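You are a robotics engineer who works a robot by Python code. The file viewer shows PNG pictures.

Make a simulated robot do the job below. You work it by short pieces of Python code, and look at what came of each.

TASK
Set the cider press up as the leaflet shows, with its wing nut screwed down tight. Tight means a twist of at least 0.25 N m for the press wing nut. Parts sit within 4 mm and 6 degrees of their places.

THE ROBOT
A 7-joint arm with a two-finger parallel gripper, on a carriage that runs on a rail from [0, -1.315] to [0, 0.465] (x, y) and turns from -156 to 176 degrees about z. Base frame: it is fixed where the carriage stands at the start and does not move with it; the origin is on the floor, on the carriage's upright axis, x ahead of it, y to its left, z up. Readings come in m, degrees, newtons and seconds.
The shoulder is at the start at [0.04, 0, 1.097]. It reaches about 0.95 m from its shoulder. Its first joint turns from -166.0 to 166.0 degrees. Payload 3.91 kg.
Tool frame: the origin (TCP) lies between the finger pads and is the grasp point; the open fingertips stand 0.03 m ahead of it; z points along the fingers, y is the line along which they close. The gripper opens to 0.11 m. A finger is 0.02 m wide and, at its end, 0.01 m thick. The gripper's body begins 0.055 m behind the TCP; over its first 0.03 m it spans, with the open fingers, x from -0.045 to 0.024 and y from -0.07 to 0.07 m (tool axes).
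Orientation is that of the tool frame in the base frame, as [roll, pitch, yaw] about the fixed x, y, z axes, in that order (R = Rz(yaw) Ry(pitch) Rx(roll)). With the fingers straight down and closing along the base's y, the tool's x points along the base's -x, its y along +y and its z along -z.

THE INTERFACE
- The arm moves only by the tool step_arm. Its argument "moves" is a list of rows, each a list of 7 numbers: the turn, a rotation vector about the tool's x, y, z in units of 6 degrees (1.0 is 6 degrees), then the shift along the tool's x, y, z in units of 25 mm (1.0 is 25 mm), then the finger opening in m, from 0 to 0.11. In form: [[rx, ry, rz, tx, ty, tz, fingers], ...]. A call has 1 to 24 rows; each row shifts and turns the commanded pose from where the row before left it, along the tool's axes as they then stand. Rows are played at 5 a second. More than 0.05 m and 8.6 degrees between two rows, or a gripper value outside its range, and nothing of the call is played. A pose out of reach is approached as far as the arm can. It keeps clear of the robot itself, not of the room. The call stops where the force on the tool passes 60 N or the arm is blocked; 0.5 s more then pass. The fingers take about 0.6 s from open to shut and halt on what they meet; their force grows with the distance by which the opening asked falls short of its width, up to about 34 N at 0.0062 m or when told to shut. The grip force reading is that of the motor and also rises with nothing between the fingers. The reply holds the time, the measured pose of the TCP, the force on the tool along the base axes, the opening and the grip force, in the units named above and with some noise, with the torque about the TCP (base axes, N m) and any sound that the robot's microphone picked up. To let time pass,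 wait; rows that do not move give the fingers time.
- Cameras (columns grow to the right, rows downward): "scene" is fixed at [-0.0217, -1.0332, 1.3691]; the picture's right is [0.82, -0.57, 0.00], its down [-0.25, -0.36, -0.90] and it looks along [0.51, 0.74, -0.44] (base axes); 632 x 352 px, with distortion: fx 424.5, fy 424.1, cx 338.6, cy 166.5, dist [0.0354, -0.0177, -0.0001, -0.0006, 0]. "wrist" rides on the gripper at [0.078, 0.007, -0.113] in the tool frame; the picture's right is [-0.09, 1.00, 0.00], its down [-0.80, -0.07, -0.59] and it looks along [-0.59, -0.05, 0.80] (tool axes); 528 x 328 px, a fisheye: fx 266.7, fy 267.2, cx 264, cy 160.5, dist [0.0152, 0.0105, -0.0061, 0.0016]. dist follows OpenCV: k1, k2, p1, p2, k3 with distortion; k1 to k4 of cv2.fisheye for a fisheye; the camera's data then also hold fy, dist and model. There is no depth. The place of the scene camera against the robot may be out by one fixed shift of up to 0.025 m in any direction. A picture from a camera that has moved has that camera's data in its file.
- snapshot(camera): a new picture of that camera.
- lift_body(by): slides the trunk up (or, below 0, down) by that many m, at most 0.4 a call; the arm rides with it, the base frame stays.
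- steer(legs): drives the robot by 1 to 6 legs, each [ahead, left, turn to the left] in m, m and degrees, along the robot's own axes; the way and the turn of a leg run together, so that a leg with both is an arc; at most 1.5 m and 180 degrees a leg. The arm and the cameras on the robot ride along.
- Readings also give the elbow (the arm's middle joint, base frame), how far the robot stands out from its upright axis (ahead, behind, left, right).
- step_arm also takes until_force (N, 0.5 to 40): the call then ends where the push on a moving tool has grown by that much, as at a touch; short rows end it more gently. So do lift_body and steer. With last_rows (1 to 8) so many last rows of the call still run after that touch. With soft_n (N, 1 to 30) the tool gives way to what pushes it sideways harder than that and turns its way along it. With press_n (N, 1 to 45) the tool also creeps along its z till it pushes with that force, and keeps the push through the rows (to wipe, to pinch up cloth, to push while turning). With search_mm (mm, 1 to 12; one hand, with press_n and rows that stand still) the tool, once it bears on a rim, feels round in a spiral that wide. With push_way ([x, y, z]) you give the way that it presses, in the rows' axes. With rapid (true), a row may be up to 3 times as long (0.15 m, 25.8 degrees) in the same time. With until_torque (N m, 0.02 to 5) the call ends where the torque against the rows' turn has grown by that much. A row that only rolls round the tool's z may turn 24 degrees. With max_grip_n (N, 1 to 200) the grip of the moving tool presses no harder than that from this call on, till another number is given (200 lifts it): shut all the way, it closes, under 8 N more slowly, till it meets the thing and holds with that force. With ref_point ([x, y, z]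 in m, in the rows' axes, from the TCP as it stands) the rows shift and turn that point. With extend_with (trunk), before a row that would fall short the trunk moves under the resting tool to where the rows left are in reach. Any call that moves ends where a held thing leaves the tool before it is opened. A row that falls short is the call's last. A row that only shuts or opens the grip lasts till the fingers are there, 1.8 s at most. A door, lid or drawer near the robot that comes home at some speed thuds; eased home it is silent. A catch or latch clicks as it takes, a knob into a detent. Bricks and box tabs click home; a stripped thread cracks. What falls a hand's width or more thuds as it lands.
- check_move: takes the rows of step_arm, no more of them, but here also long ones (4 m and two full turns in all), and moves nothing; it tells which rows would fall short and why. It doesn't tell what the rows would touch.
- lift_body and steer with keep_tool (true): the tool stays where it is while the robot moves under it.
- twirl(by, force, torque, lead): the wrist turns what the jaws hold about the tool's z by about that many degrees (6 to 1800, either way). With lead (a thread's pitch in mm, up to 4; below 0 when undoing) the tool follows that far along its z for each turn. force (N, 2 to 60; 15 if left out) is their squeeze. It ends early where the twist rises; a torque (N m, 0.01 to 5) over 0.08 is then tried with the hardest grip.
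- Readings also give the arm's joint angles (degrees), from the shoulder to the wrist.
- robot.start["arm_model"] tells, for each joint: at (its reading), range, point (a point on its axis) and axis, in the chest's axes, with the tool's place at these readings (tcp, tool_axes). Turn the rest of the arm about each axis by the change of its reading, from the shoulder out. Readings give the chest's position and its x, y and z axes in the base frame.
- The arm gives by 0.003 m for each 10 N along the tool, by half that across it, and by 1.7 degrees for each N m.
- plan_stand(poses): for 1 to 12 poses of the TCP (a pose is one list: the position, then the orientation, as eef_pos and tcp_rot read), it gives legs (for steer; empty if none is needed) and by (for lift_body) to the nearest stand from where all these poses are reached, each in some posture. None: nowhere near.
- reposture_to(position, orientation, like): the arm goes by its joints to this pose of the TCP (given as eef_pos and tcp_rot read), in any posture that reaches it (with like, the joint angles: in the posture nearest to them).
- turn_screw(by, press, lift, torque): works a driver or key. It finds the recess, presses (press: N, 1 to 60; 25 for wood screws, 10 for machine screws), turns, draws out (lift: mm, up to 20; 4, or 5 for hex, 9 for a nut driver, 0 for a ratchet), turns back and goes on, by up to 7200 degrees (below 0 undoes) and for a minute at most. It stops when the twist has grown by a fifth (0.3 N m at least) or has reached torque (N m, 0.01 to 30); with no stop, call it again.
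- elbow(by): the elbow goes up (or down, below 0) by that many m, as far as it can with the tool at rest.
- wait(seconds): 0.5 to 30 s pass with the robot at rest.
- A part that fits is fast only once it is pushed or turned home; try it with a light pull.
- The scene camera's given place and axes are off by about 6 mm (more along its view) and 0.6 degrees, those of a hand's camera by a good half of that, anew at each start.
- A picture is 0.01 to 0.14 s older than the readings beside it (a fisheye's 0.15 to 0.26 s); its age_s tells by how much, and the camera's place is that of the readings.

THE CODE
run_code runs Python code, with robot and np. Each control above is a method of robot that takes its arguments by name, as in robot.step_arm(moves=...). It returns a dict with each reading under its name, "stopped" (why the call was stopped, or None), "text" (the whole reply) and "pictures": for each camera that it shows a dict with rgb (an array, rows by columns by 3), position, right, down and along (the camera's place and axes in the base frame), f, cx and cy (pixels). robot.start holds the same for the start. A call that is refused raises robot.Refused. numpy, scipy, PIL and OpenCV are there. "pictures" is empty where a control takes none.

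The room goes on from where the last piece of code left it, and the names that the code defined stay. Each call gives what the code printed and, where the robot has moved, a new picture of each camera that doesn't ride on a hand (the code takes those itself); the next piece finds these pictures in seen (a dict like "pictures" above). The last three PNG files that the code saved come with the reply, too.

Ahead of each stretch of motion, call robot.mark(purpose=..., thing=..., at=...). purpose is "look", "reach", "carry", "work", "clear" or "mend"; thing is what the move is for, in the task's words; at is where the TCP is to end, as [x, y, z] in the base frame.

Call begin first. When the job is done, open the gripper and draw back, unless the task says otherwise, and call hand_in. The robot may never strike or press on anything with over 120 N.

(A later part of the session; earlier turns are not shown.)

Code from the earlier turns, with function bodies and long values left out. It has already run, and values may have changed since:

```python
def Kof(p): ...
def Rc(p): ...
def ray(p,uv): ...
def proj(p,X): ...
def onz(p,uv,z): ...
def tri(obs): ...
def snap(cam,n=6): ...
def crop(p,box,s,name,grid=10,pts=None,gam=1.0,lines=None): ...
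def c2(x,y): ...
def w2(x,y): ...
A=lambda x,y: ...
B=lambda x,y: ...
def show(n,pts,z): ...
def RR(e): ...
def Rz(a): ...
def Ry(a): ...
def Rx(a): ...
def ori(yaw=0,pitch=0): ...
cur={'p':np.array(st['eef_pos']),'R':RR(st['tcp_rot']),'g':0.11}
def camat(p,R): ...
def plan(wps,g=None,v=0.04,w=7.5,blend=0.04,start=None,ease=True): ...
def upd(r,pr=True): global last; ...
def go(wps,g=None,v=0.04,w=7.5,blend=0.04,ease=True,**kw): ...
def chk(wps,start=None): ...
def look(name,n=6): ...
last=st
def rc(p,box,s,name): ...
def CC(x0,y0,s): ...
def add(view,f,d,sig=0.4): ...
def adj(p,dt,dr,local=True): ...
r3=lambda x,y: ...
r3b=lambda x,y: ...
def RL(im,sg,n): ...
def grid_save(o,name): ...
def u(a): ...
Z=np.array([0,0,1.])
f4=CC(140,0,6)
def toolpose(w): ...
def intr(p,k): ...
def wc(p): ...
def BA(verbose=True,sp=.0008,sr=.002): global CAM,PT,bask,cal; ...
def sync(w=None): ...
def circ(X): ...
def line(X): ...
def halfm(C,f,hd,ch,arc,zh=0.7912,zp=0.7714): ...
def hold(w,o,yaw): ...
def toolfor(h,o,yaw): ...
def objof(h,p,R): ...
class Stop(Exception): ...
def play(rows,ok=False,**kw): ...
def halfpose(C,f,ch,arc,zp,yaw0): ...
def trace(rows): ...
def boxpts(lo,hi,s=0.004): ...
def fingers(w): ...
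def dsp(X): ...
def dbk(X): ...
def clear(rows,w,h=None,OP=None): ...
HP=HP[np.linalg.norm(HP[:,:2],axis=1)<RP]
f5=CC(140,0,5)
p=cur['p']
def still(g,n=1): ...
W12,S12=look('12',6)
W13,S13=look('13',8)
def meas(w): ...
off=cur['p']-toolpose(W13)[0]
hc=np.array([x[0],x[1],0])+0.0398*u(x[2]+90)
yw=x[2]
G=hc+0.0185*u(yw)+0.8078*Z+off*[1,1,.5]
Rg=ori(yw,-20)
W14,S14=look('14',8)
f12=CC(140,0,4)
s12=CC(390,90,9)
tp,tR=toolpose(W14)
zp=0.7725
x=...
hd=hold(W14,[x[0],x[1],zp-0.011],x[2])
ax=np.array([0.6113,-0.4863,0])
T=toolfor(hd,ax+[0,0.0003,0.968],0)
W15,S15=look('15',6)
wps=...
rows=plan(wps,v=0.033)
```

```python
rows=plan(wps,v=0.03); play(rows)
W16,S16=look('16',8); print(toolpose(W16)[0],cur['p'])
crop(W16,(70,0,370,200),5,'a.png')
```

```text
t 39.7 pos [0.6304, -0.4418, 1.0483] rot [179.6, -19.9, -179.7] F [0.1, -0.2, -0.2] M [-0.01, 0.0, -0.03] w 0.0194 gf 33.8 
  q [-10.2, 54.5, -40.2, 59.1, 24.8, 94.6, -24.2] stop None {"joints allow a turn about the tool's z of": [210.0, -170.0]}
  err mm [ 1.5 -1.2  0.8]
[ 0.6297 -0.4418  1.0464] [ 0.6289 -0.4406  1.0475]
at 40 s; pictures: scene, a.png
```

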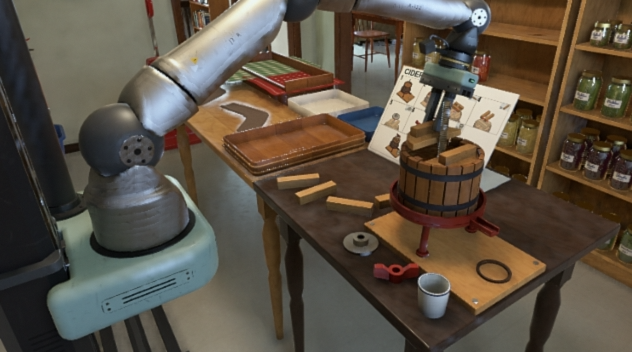

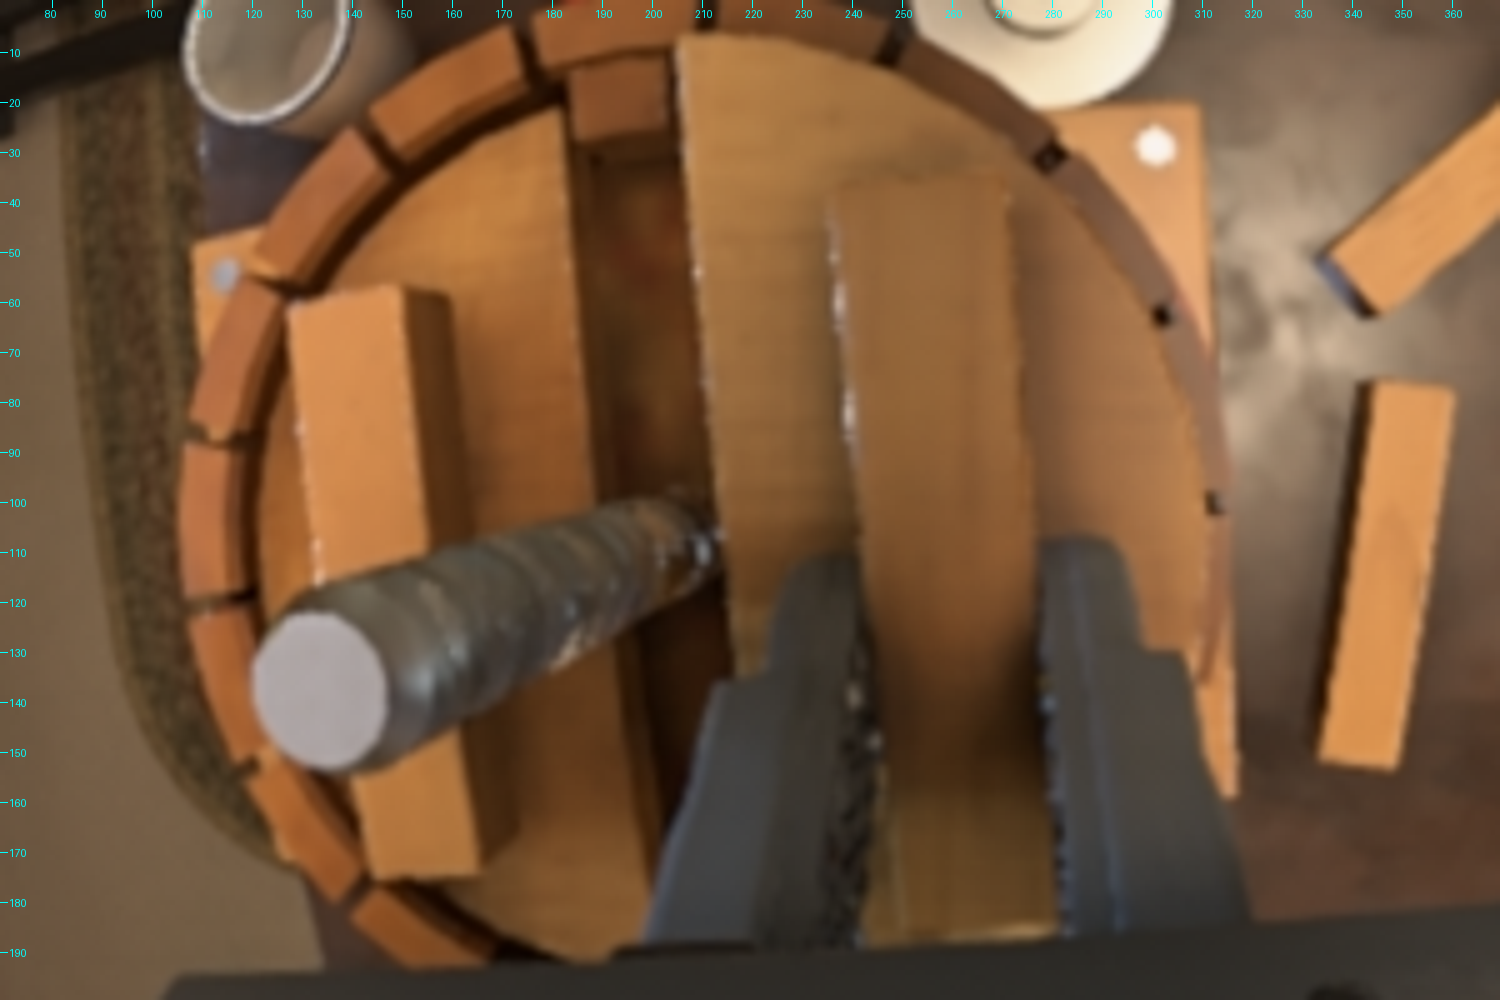

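```python
f=CC(70,0,5); C=wc(W16)
print('top',circ(onz(C,[f(*p) for p in [(253,685),(315,612),(387,695),(330,768)]],1.0909)))
print('lug',onz(C,[f(*p) for p in [(568,70),(665,55),(668,128),(574,143)]],.9851)-ax)
for n,p in {'g190':(527,52),'g210':(372,145),'g230':(268,280),'g250':(208,437),'g270':(205,605),'g130':(1052,157),'g110':(1163,316),'g90':(1216,503),'s1':(1155,146),'s2':(226,275)}.items(): print(n,((onz(C,f(*p),PT[n][2])-PT[n])[:2]*1000).round(1))
print('handle1',onz(C,[f(*p) for p in [(288,308),(402,285),(480,872),(373,879)]],.999)-ax)
print('chord1',onz(C,[f(*p) for p in [(560,110),(596,490),(655,870)]],.979)-ax)
```

```text
top (array([ 0.6098, -0.4871,  0.006 ]), np.float64(4.2558086017251313e-05))
lug [[-0.0765 -0.0084  0.9851]
 [-0.0763  0.0067  0.9851]
 [-0.0648  0.0064  0.9851]
 [-0.0648 -0.0082  0.9851]]
g190 [-1.3 -0.7]
g210 [-1.2 -1.2]
g230 [-1.2 -0.4]
g250 [-2.1 -1.1]
g270 [-2.2 -1.7]
g130 [-2.4  0.2]
g110 [-2.2  0.5]
g90 [-1.9  1.8]
s1 [-2.9 -1.5]
s2 [-3.3 -0.1]
handle1 [[-0.0455 -0.051   0.999 ]
 [-0.0453 -0.0317  0.999 ]
 [ 0.0429 -0.0321  0.999 ]
 [ 0.043  -0.0511  0.999 ]]
chord1 [[-0.0721 -0.012   0.979 ]
 [-0.0114 -0.0115  0.979 ]
 [ 0.0508 -0.01    0.979 ]]
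at 40 s; pictures: none, as the robot has not moved
```

```python
p=cur['p']+[-0.0022,-0.0054,0]
robot.mark(purpose='carry',thing='second half plate',at=[p[0],p[1],1.0145])
go([([p[0],p[1],1.039],T[1]),([p[0],p[1],1.010],T[1])],v=0.005,blend=0.002,until_force=3,ok=True)
W17,S17=look('17',8); print(sync(W17))
crop(W17,(70,0,370,200),5,'a.png')
```

```text
t 42.0 pos [0.6263, -0.4456, 1.0168] rot [179.7, -20.0, -179.7] F [-0.2, 0.5, -0.1] M [0.0, -0.04, 0.01] w 0.0194 gf 34.1 
  q [-10.9, 56.1, -40.8, 62.1, 26.0, 90.9, -25.3] stop stopped in row 9: the force on the tool changed by as much as was asked; the commanded pose now lies on the row's line, as far along as the tool got {"joints allow a turn about the tool's z of": [210.0, -170.0], 'stopped in row 9': "the force on the tool changed by as much as was asked; the commanded pose now lies on the row's line, as far along as the tool got"}
(array([ 0.6271, -0.4449,  1.0163]), array([ 179.6805,  -20.0099, -179.6613]))
at 42 s; pictures: scene, a.png
```

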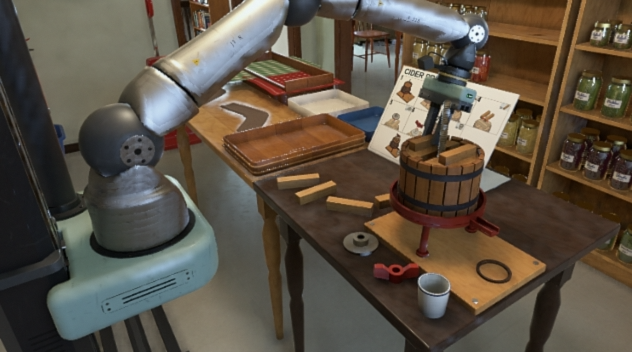

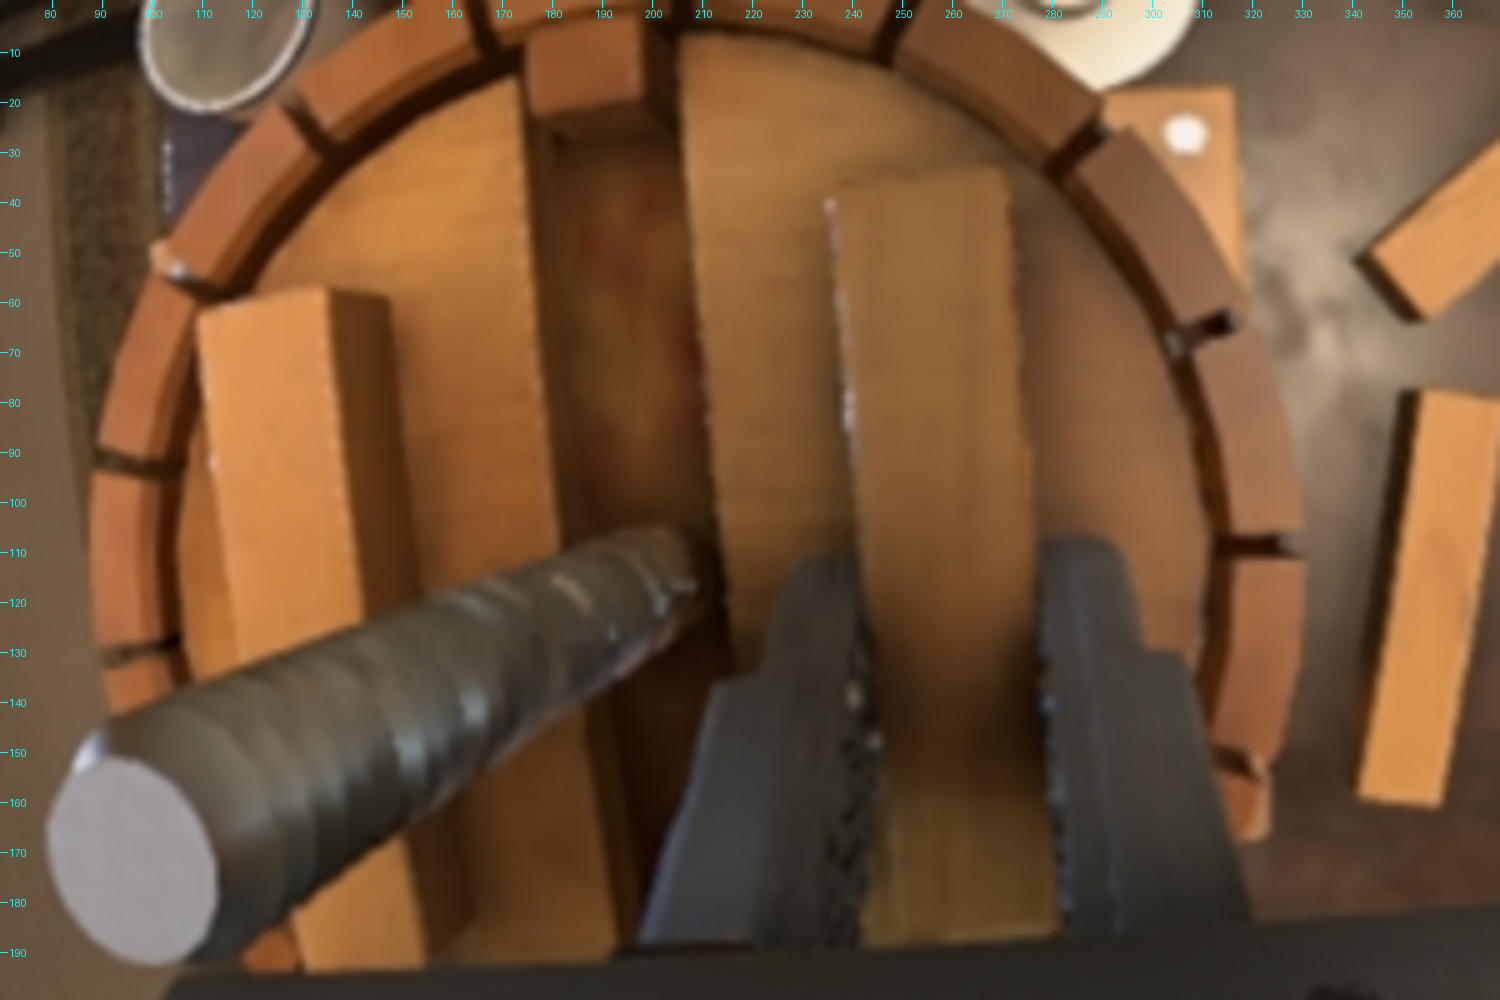

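```python
S=CAM['S']; f7=CC(335,200,7)
def oncyl(C,uv,r,c=ax,far=False):
    d=ray(C,uv); o=C['position']-c; a=d[:2]@d[:2]; b=o[:2]@d[:2]; q=b*b-a*(o[:2]@o[:2]-r*r)
    t=(-b+(1 if far else -1)*np.sqrt(max(q,0)))/a; return C['position']+t*d
def tang(C,uv,c=ax):
    d=ray(C,uv); o=C['position']-c; t=-(o[:2]@d[:2])/(d[:2]@d[:2]); X=o+t*d; return np.linalg.norm(X[:2]),X[2]+c[2]
print('tray',tang(S,B(1120,510)),tang(S,c2(908,590)))
print(oncyl(S,f7(760,130),.102),oncyl(S,f7(770,200),.102))
print('spout',[tri([(S,f7(*a)),(CAM['10'],f5(*b))]) for a,b in [((1097,232),(190,566)),((1152,203),(198,668))]])
print('spout bottom',tang(S,f7(1095,258),np.array([0.598,-0.647,0])))
Tc=CAM['T']
def onx(uv,x): d=ray(Tc,uv); return Tc['position']+d*(x-Tc['position'][0])/d[0]
print([onx(w2(*p),.021) for p in [(203,388),(862,352),(165,470),(893,435)]],[onx(w2(*p),.024) for p in [(170,482),(870,450),(114,600),(945,585)]])
print({n:PT[n] for n in PT if n[0]=='b'})
```

```text
tray (np.float64(0.10397865949350404), np.float64(0.8767676377104574)) (np.float64(0.10331238919037726), np.float64(0.8915515911493714))
[ 0.5471 -0.5656  0.8809] [ 0.5513 -0.5688  0.8571]
spout [(array([ 0.5989, -0.6419,  0.8695]), [[-0.1, 0.0], [-0.1, 0.1]]), (array([ 0.6235, -0.642 ,  0.8695]), [[0.2, -0.0], [0.2, -0.3]])]
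spout bottom (np.float64(0.0029415067424267984), np.float64(0.8633537623278474))
[array([ 0.021 , -0.0582, -0.0516]), array([ 0.021 ,  0.0617, -0.0529]), array([ 0.021 , -0.056 , -0.0716]), array([ 0.021 ,  0.0577, -0.0719])] [array([ 0.024 , -0.0503, -0.0762]), array([ 0.024 ,  0.0501, -0.076 ]), array([ 0.024 , -0.0503, -0.0967]), array([ 0.024 ,  0.0514, -0.0975])]
{'b1a': array([ 0.4317, -0.0498,  0.7843]), 'b1b': array([ 0.5432, -0.0953,  0.7844]), 'b1c': array([ 0.5329, -0.1206,  0.7843]), 'b2b': array([ 0.5508, -0.1541,  0.7844]), 'b2c': array([ 0.5504, -0.1813,  0.7843]), 'b3a': array([ 0.4971, -0.2235,  0.7844]), 'b3b': array([ 0.5715, -0.318 ,  0.7843]), 'b3c': array([ 0.5514, -0.3337,  0.7843]), 'b3d': array([ 0.4764, -0.2401,  0.7843]), 'b4a': array([ 0.5939, -0.2947,  0.7843]), 'b4b': array([ 0.7124, -0.3157,  0.7843]), 'b4c': array([ 0.7074, -0.3421,  0.7843]), 'b4d': array([ 0.5892, -0.3207,  0.7843])}
at 42 s; pictures: none, as the robot has not moved
```

```python
BODY=np.r_[boxpts((-.045,-.063,-.085),(.024,.063,-.052)),boxpts((-.05,-.06,-.15),(.032,.06,-.085),.006),boxpts((.055,-.02,-.15),(.105,.03,-.098),.006),boxpts((-.045,-.045,-.25),(.045,.045,-.15),.01)]
def dbk(X):
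    r=np.linalg.norm(X[:,:2]-ax[:2],axis=1); 
    return min(np.hypot(np.maximum(r-.089,0),np.maximum(X[:,2]-.986,0)).min(),np.hypot(np.maximum(r-.104,0),np.maximum(X[:,2]-.884,0)).min())
bc=np.array([0.5241,-0.2788,0]); yw=-51.5
G=bc+0.028*u(yw)+0.7965*Z; Rg=ori(yw,-12)
p=cur['p']
robot.mark(purpose='clear',thing='second half plate',at=[0.632,-0.43,1.07])
play(still(.031)+plan([(p+[0.004,0,0.035],cur['R']),([0.632,-0.43,1.07],ori(-4,-18))],g=.031,v=.03))
W18,S18=look('18',6)
wps=[([0.56,-0.30,1.05],ori(-30,-14)),(G+0.05*Z,Rg)]
rows=plan(wps,g=0.05); clear(plan(wps+[(G,Rg)]),.05)
robot.mark(purpose='reach',thing='first block',at=G.tolist())
play(rows)
W19,S19=look('19',8); print(toolpose(W19)[0],cur['p'])
crop(W18,(70,0,370,200),5,'a.png'); crop(W19,(140,0,400,200),6,'b.png'); crop(S19,(300,70,500,230),6,'c.png')
```

```text
t 43.5 pos [0.631, -0.4317, 1.0696] rot [179.6, -17.9, 176.1] F [-0.2, -0.5, -0.3] M [-0.01, 0.01, 0.01] w 0.0312 gf 0.1 
  q [-11.3, 52.3, -41.2, 59.4, 26.5, 95.3, -19.7] stop None {"joints allow a turn about the tool's z of": [210.0, -170.0]}
  err mm [-1.  -1.7 -0.4]
rows 12 clear mm body/fing-spindle, body/fing-basket, obj [28.5 14.7 14.7 42.6] [ 1  0 11  2]
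t 46.0 pos [0.5418, -0.3004, 0.8451] rot [-179.9, -11.9, 128.4] F [0.6, -0.6, -0.5] M [0.02, 0.01, 0.0] w 0.0502 gf 0.0 
  q [-30.4, 55.2, -40.0, 100.6, 53.8, 55.3, 13.3] stop None {"joints allow a turn about the tool's z of": [170.0, -270.0]}
  err mm [ 0.3  0.3 -1.4]
[ 0.5427 -0.3006  0.8465] [ 0.5415 -0.3007  0.8465]
at 46 s; pictures: scene, a.png, b.png, c.png
```

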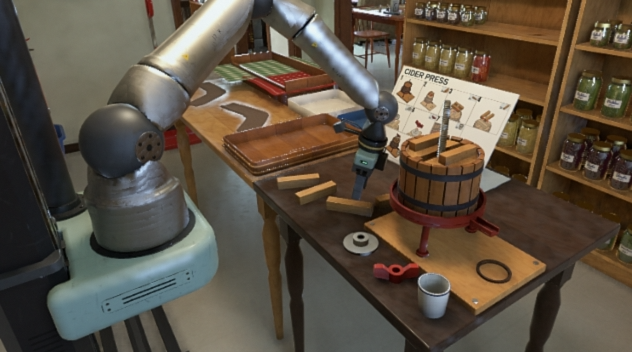

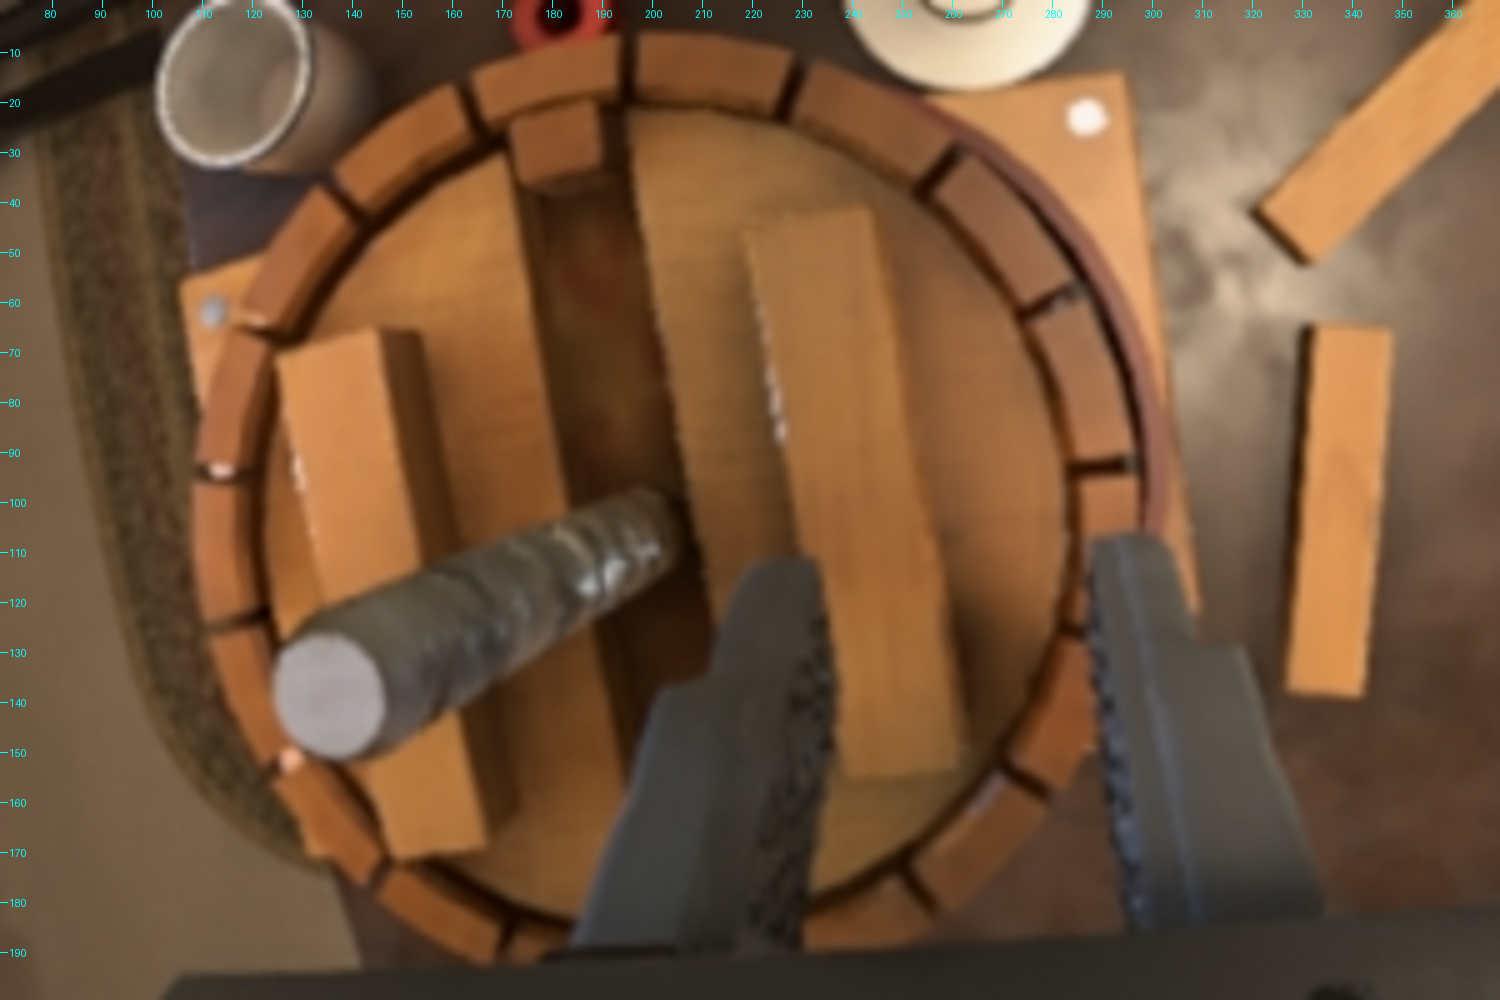

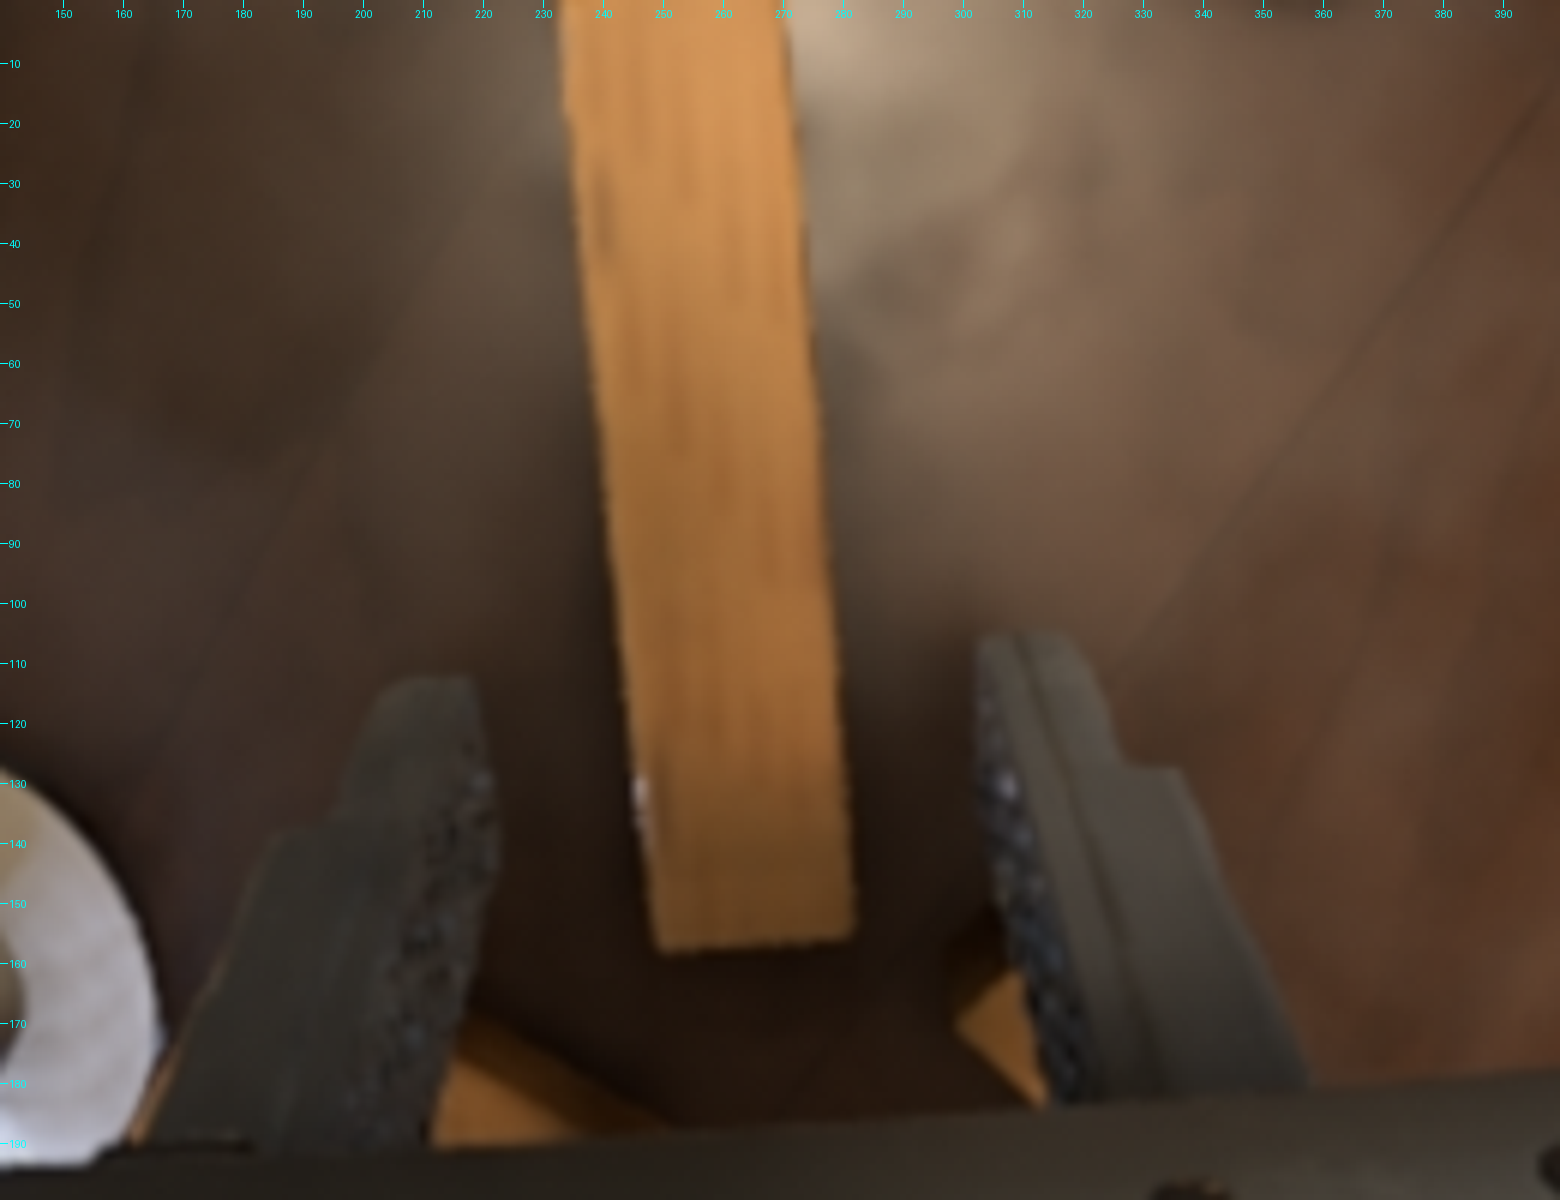

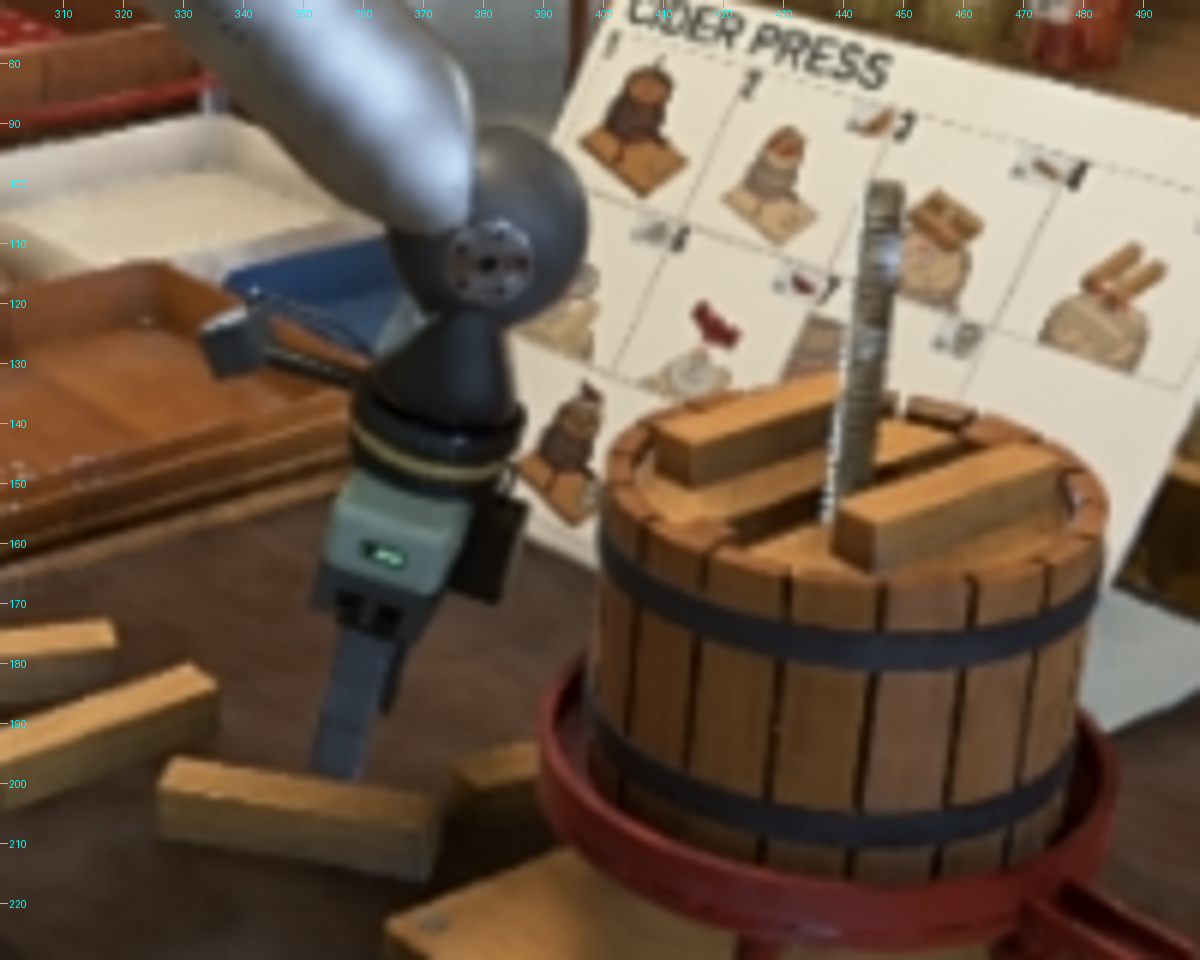

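```python
BL,BW=0.1205,0.0262
def blockpose(C,f,L,Rr,zt):
    # L,Rr: left and right edge points, last of each = end corner (image bottom)
    a=onz(C,[f(*p) for p in L],zt); b=onz(C,[f(*p) for p in Rr],zt)
    d=(a[-1]-a[0])+(b[-1]-b[0]); yaw=np.degrees(np.arctan2(d[1],d[0])); n=u(yaw+90)
    e=(a[-1]+b[-1])/2; e=e+n*(((a@n).mean()+(b@n).mean())/2-e@n)
    c=e-u(yaw)*BL/2; print('block',c,yaw,'width',(b@n).mean()-(a@n).mean()); return c,yaw
c,yw=blockpose(wc(W19),f4,[(557,10),(598,420),(656,953)],[(786,10),(820,420),(859,938)],0.7843)
off=cur['p']-toolpose(W19)[0]
G=c*[1,1,0]+0.028*u(yw)+0.7965*Z+off*[1,1,.5]; Rg=ori(yw,-12); print(G)
assert np.linalg.norm((G-cur['p'])[:2])<0.005
robot.mark(purpose='reach',thing='first block',at=G.tolist())
play(plan([(G,Rg)],v=0.02)+still(.05)+still(0.0))
W20,S20=look('20',6); print(toolpose(W20)[0])
robot.mark(purpose='carry',thing='first block',at=[0.585,-0.514,1.035])
go([(cur['p']+0.025*Z,cur['R'])],v=0.013)
W21,S21=look('21',6)
crop(W20,(140,0,400,200),6,'a.png'); crop(W21,(140,0,400,200),6,'b.png'); crop(S21,(300,130,420,230),9,'c.png')
```

```text
block [ 0.5237 -0.2778  0.7843] -51.52761407843516 width 0.026199914658928986
[ 0.5399 -0.2999  0.7965]
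t 47.7 pos [0.5426, -0.2995, 0.797] rot [180.0, -12.1, 128.4] F [0.1, 0.5, 0.0] M [-0.03, -0.01, 0.0] w 0.0246 gf 33.8 
  q [-28.0, 60.0, -36.2, 99.0, 56.8, 51.5, 11.2] stop None {'mean force': [-0.04, 0.22, -0.09], "joints allow a turn about the tool's z of": [170.0, -270.0]}
  err mm [2.7 0.4 0.5]
[ 0.5426 -0.2982  0.7966]
t 48.7 pos [0.5414, -0.2994, 0.8232] rot [180.0, -12.0, 128.4] F [-0.5, 0.1, -0.8] M [0.02, -0.01, 0.01] w 0.0246 gf 34.2 
  q [-29.6, 57.6, -38.4, 100.2, 55.7, 53.5, 12.0] stop None {"joints allow a turn about the tool's z of": [170.0, -270.0]}
  err mm [1.5 0.5 1.7]
at 49 s; pictures: scene, a.png, b.png, c.png
```

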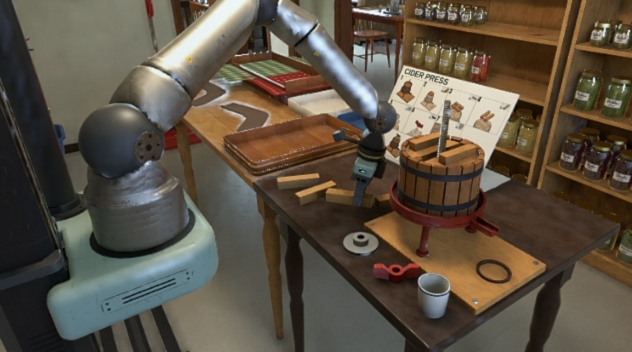

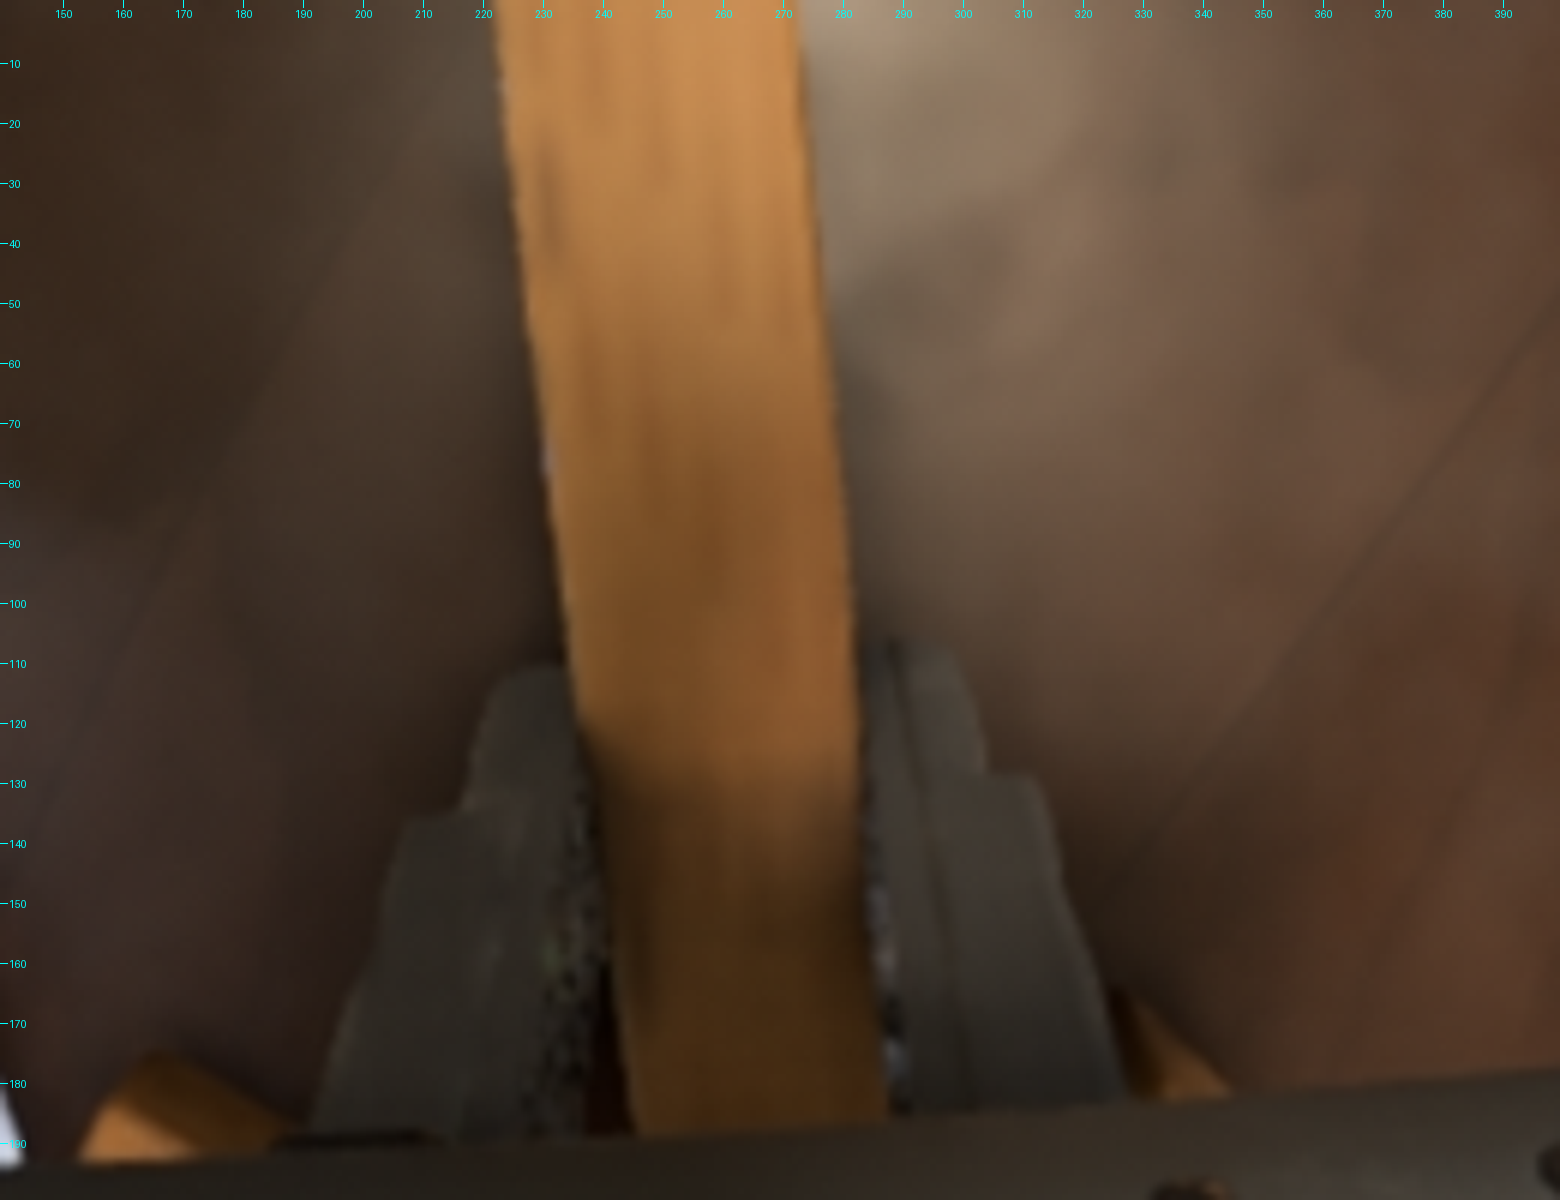

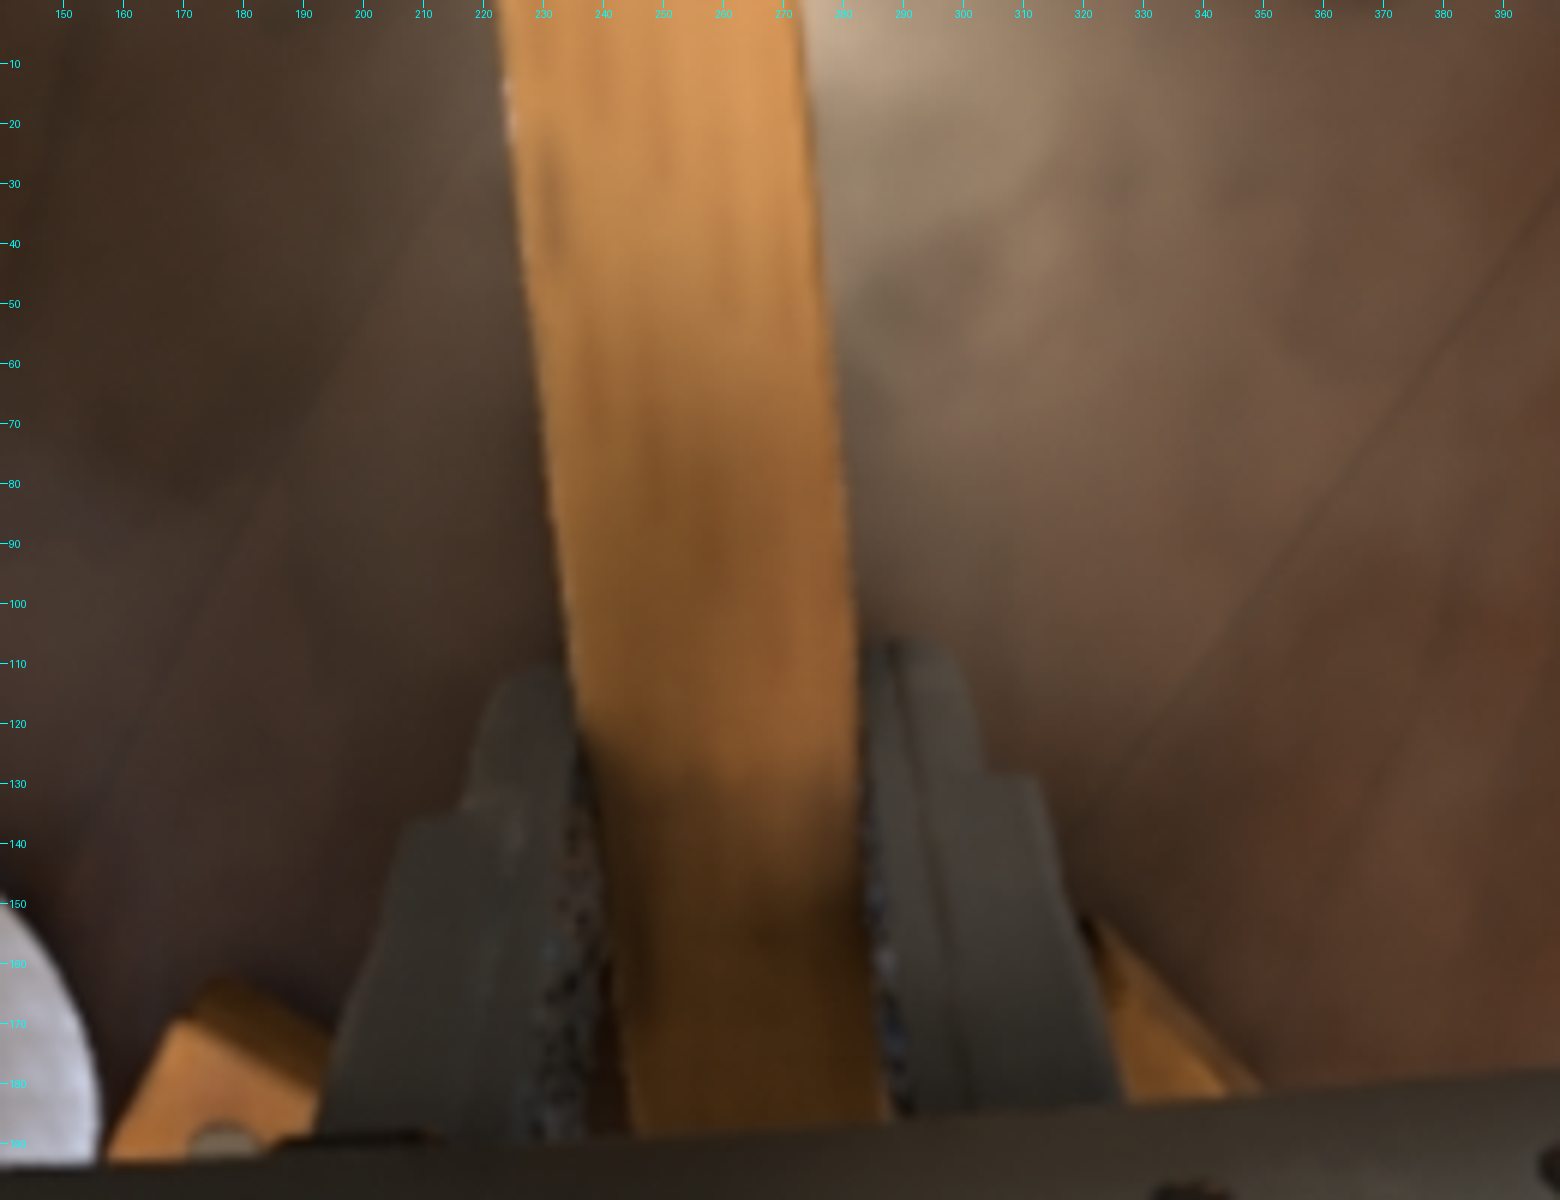

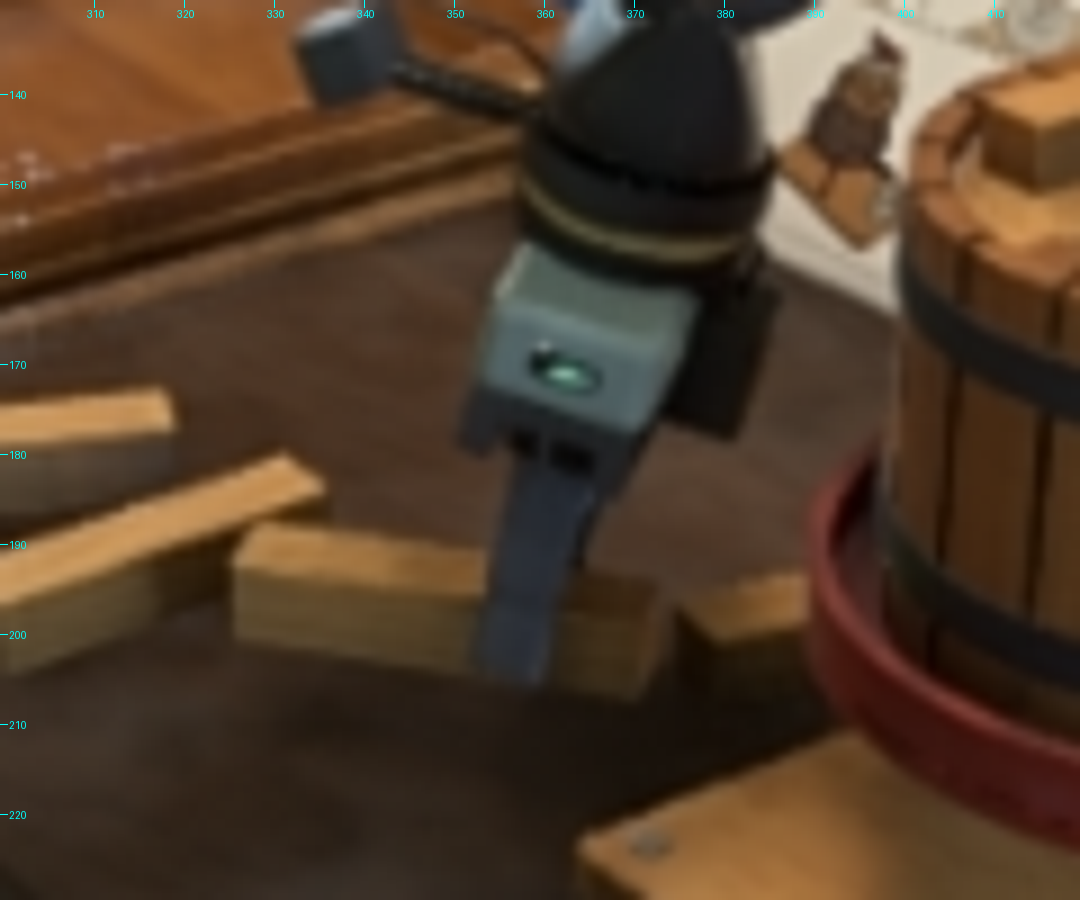

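```python
def bhold(w,c,yw,extra=0):
    p,R=toolpose(w); yt=np.degrees(np.arctan2(R[1,1],R[0,1]))-90
    a=(p-c)@u(yw)+extra; q=p+R@[0,0,.02]; o=p-a*u(yt); o=o+u(yt+90)*((q-p)@u(yt+90)); o[2]=0.761; print('along',a,'yaw',yt)
    return hold(w,o,yt)
k=(onz(wc(W19),f4(602,215),.7843)-onz(wc(W20),f4(551,215),.7843))@u(yw); print('knot',k)
hd=bhold(W20,c,yw,k/2)
BP=boxpts((-BL/2,-.013,0),(BL/2,.013,.023),.002)
T=toolfor(hd,ax+[-0.0265,0,0.999],-90); print(T[0])
wps=[([0.535,-0.305,0.96],ori(-60,-12)),([0.55,-0.40,1.09],ori(-80,-12)),(T[0]+[-0.03,-0.01,0.055],T[1]),(T[0]+[-0.001,-0.002,0.014],T[1])]
rows=plan(wps,v=0.032); clear(rows,.025,hd,BP)
robot.mark(purpose='carry',thing='first block',at=T[0].tolist())
play(rows)
W22,S22=look('22',8); print(toolpose(W22)[0],cur['p'])
crop(W22,(140,0,440,200),5,'a.png')
```

```text
knot -0.0002809561714365411
along 0.027613124859268052 yaw -51.61500165116868
[ 0.5848 -0.5139  1.0346]
rows 16 clear mm body/fing-spindle, body/fing-basket, obj [16.9  7.4 21.5 31.2  7.5 24.5] [15 15  0 15 15  7]
t 52.4 pos [0.5856, -0.5158, 1.0463] rot [179.8, -12.4, 90.0] F [-0.3, 0.2, -1.3] M [0.01, -0.02, 0.01] w 0.0246 gf 33.4 
  q [-12.6, 47.7, -56.7, 83.2, 49.2, 80.4, 39.2] stop None {"joints allow a turn about the tool's z of": [140.0, -280.0]}
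  err mm [ 1.8  0.1 -2.3]
[ 0.5868 -0.5177  1.0471] [ 0.5838 -0.5159  1.0486]
at 52 s; pictures: scene, a.png
```

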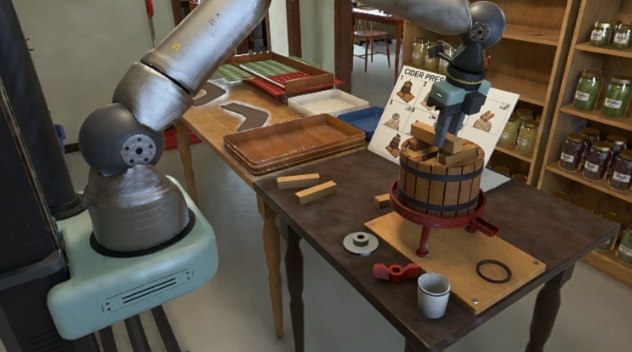

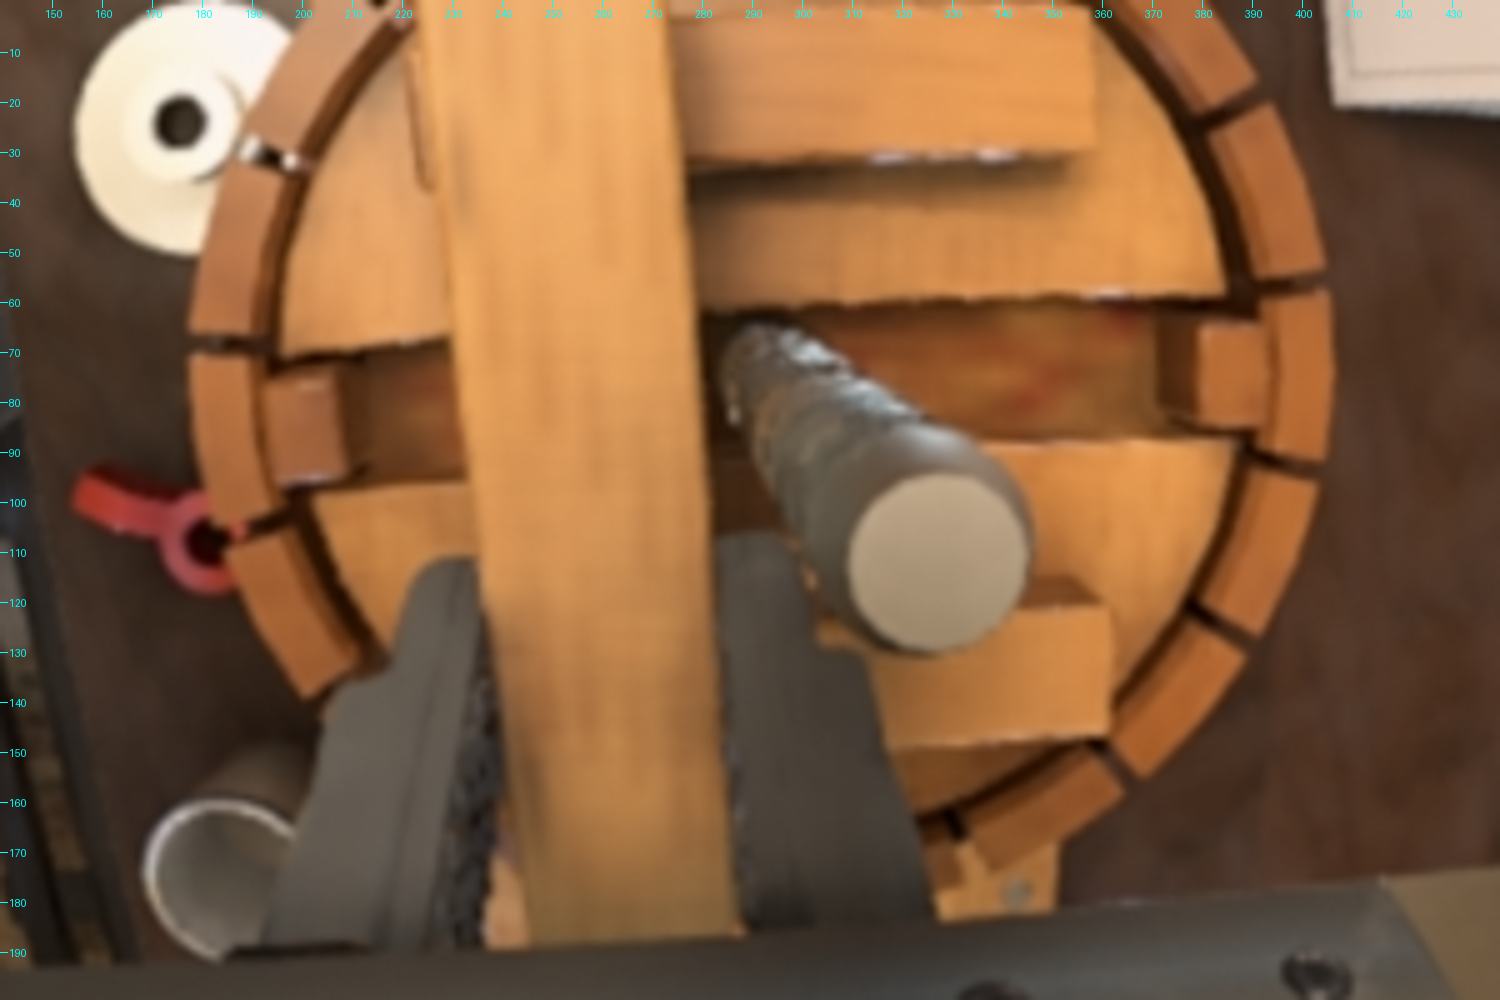

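```python
def axloc(w,f,top,extra={}):
    C=wc(w); a=onz(C,f(*top),1.0909); a[2]=0; E=[((onz(C,f(*p),PT[n][2])-PT[n])[:2]*1000).round(1).tolist() for n,p in extra.items()]
    print('axis here',a,((a-ax)*1000).round(1),E); return a
def setdown(w,a,rel,yaw,z,dz=0.004):
    Tl=toolfor(hd,a+[rel[0],rel[1],z],yaw); d=Tl[0]-toolpose(w)[0]; p=cur['p']+d*[1,1,0]; print('corr',d)
    assert np.linalg.norm(d[:2])<0.008
    go([(p+[0,0,d[2]*.4],Tl[1]),(p+[0,0,d[2]-dz],Tl[1])],v=0.005,blend=0.002,until_force=3,ok=True)
a=axloc(W22,f5,(939,563),{'g10':(1293,287),'g350':(1290,466),'g170':(222,342),'g30':(1235,112),'g330':(1225,630)})
setdown(W22,a,(-0.0265,0),-90,0.999)
W23,S23=look('23',8); print(sync(W23))
crop(W23,(140,0,440,200),5,'a.png'); crop(S23,(380,20,520,190),7,'b.png')
```

```text
axis here [ 0.6129 -0.4882  0.    ] [ 1.6 -1.9  0. ] [[1.1, -1.9], [1.3, -1.5], [1.3, -0.7], [1.5, -2.3], [1.0, -1.3]]
corr [-0.0005  0.0019 -0.0124]
t 53.7 pos [0.5823, -0.5136, 1.0388] rot [179.9, -12.4, 90.0] F [1.0, 0.6, 0.5] M [-0.02, 0.02, -0.03] w 0.0246 gf 33.8 
  q [-12.8, 47.9, -56.2, 84.3, 49.3, 79.2, 38.8] stop stopped in row 4: the force on the tool changed by as much as was asked; the commanded pose now lies on the row's line, as far along as the tool got {"joints allow a turn about the tool's z of": [140.0, -280.0], 'stopped in row 4': "the force on the tool changed by as much as was asked; the commanded pose now lies on the row's line, as far along as the tool got"}
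(array([ 0.5836, -0.5158,  1.0395]), array([179.8403, -12.2835,  90.0416]))
at 54 s; pictures: scene, a.png, b.png
```

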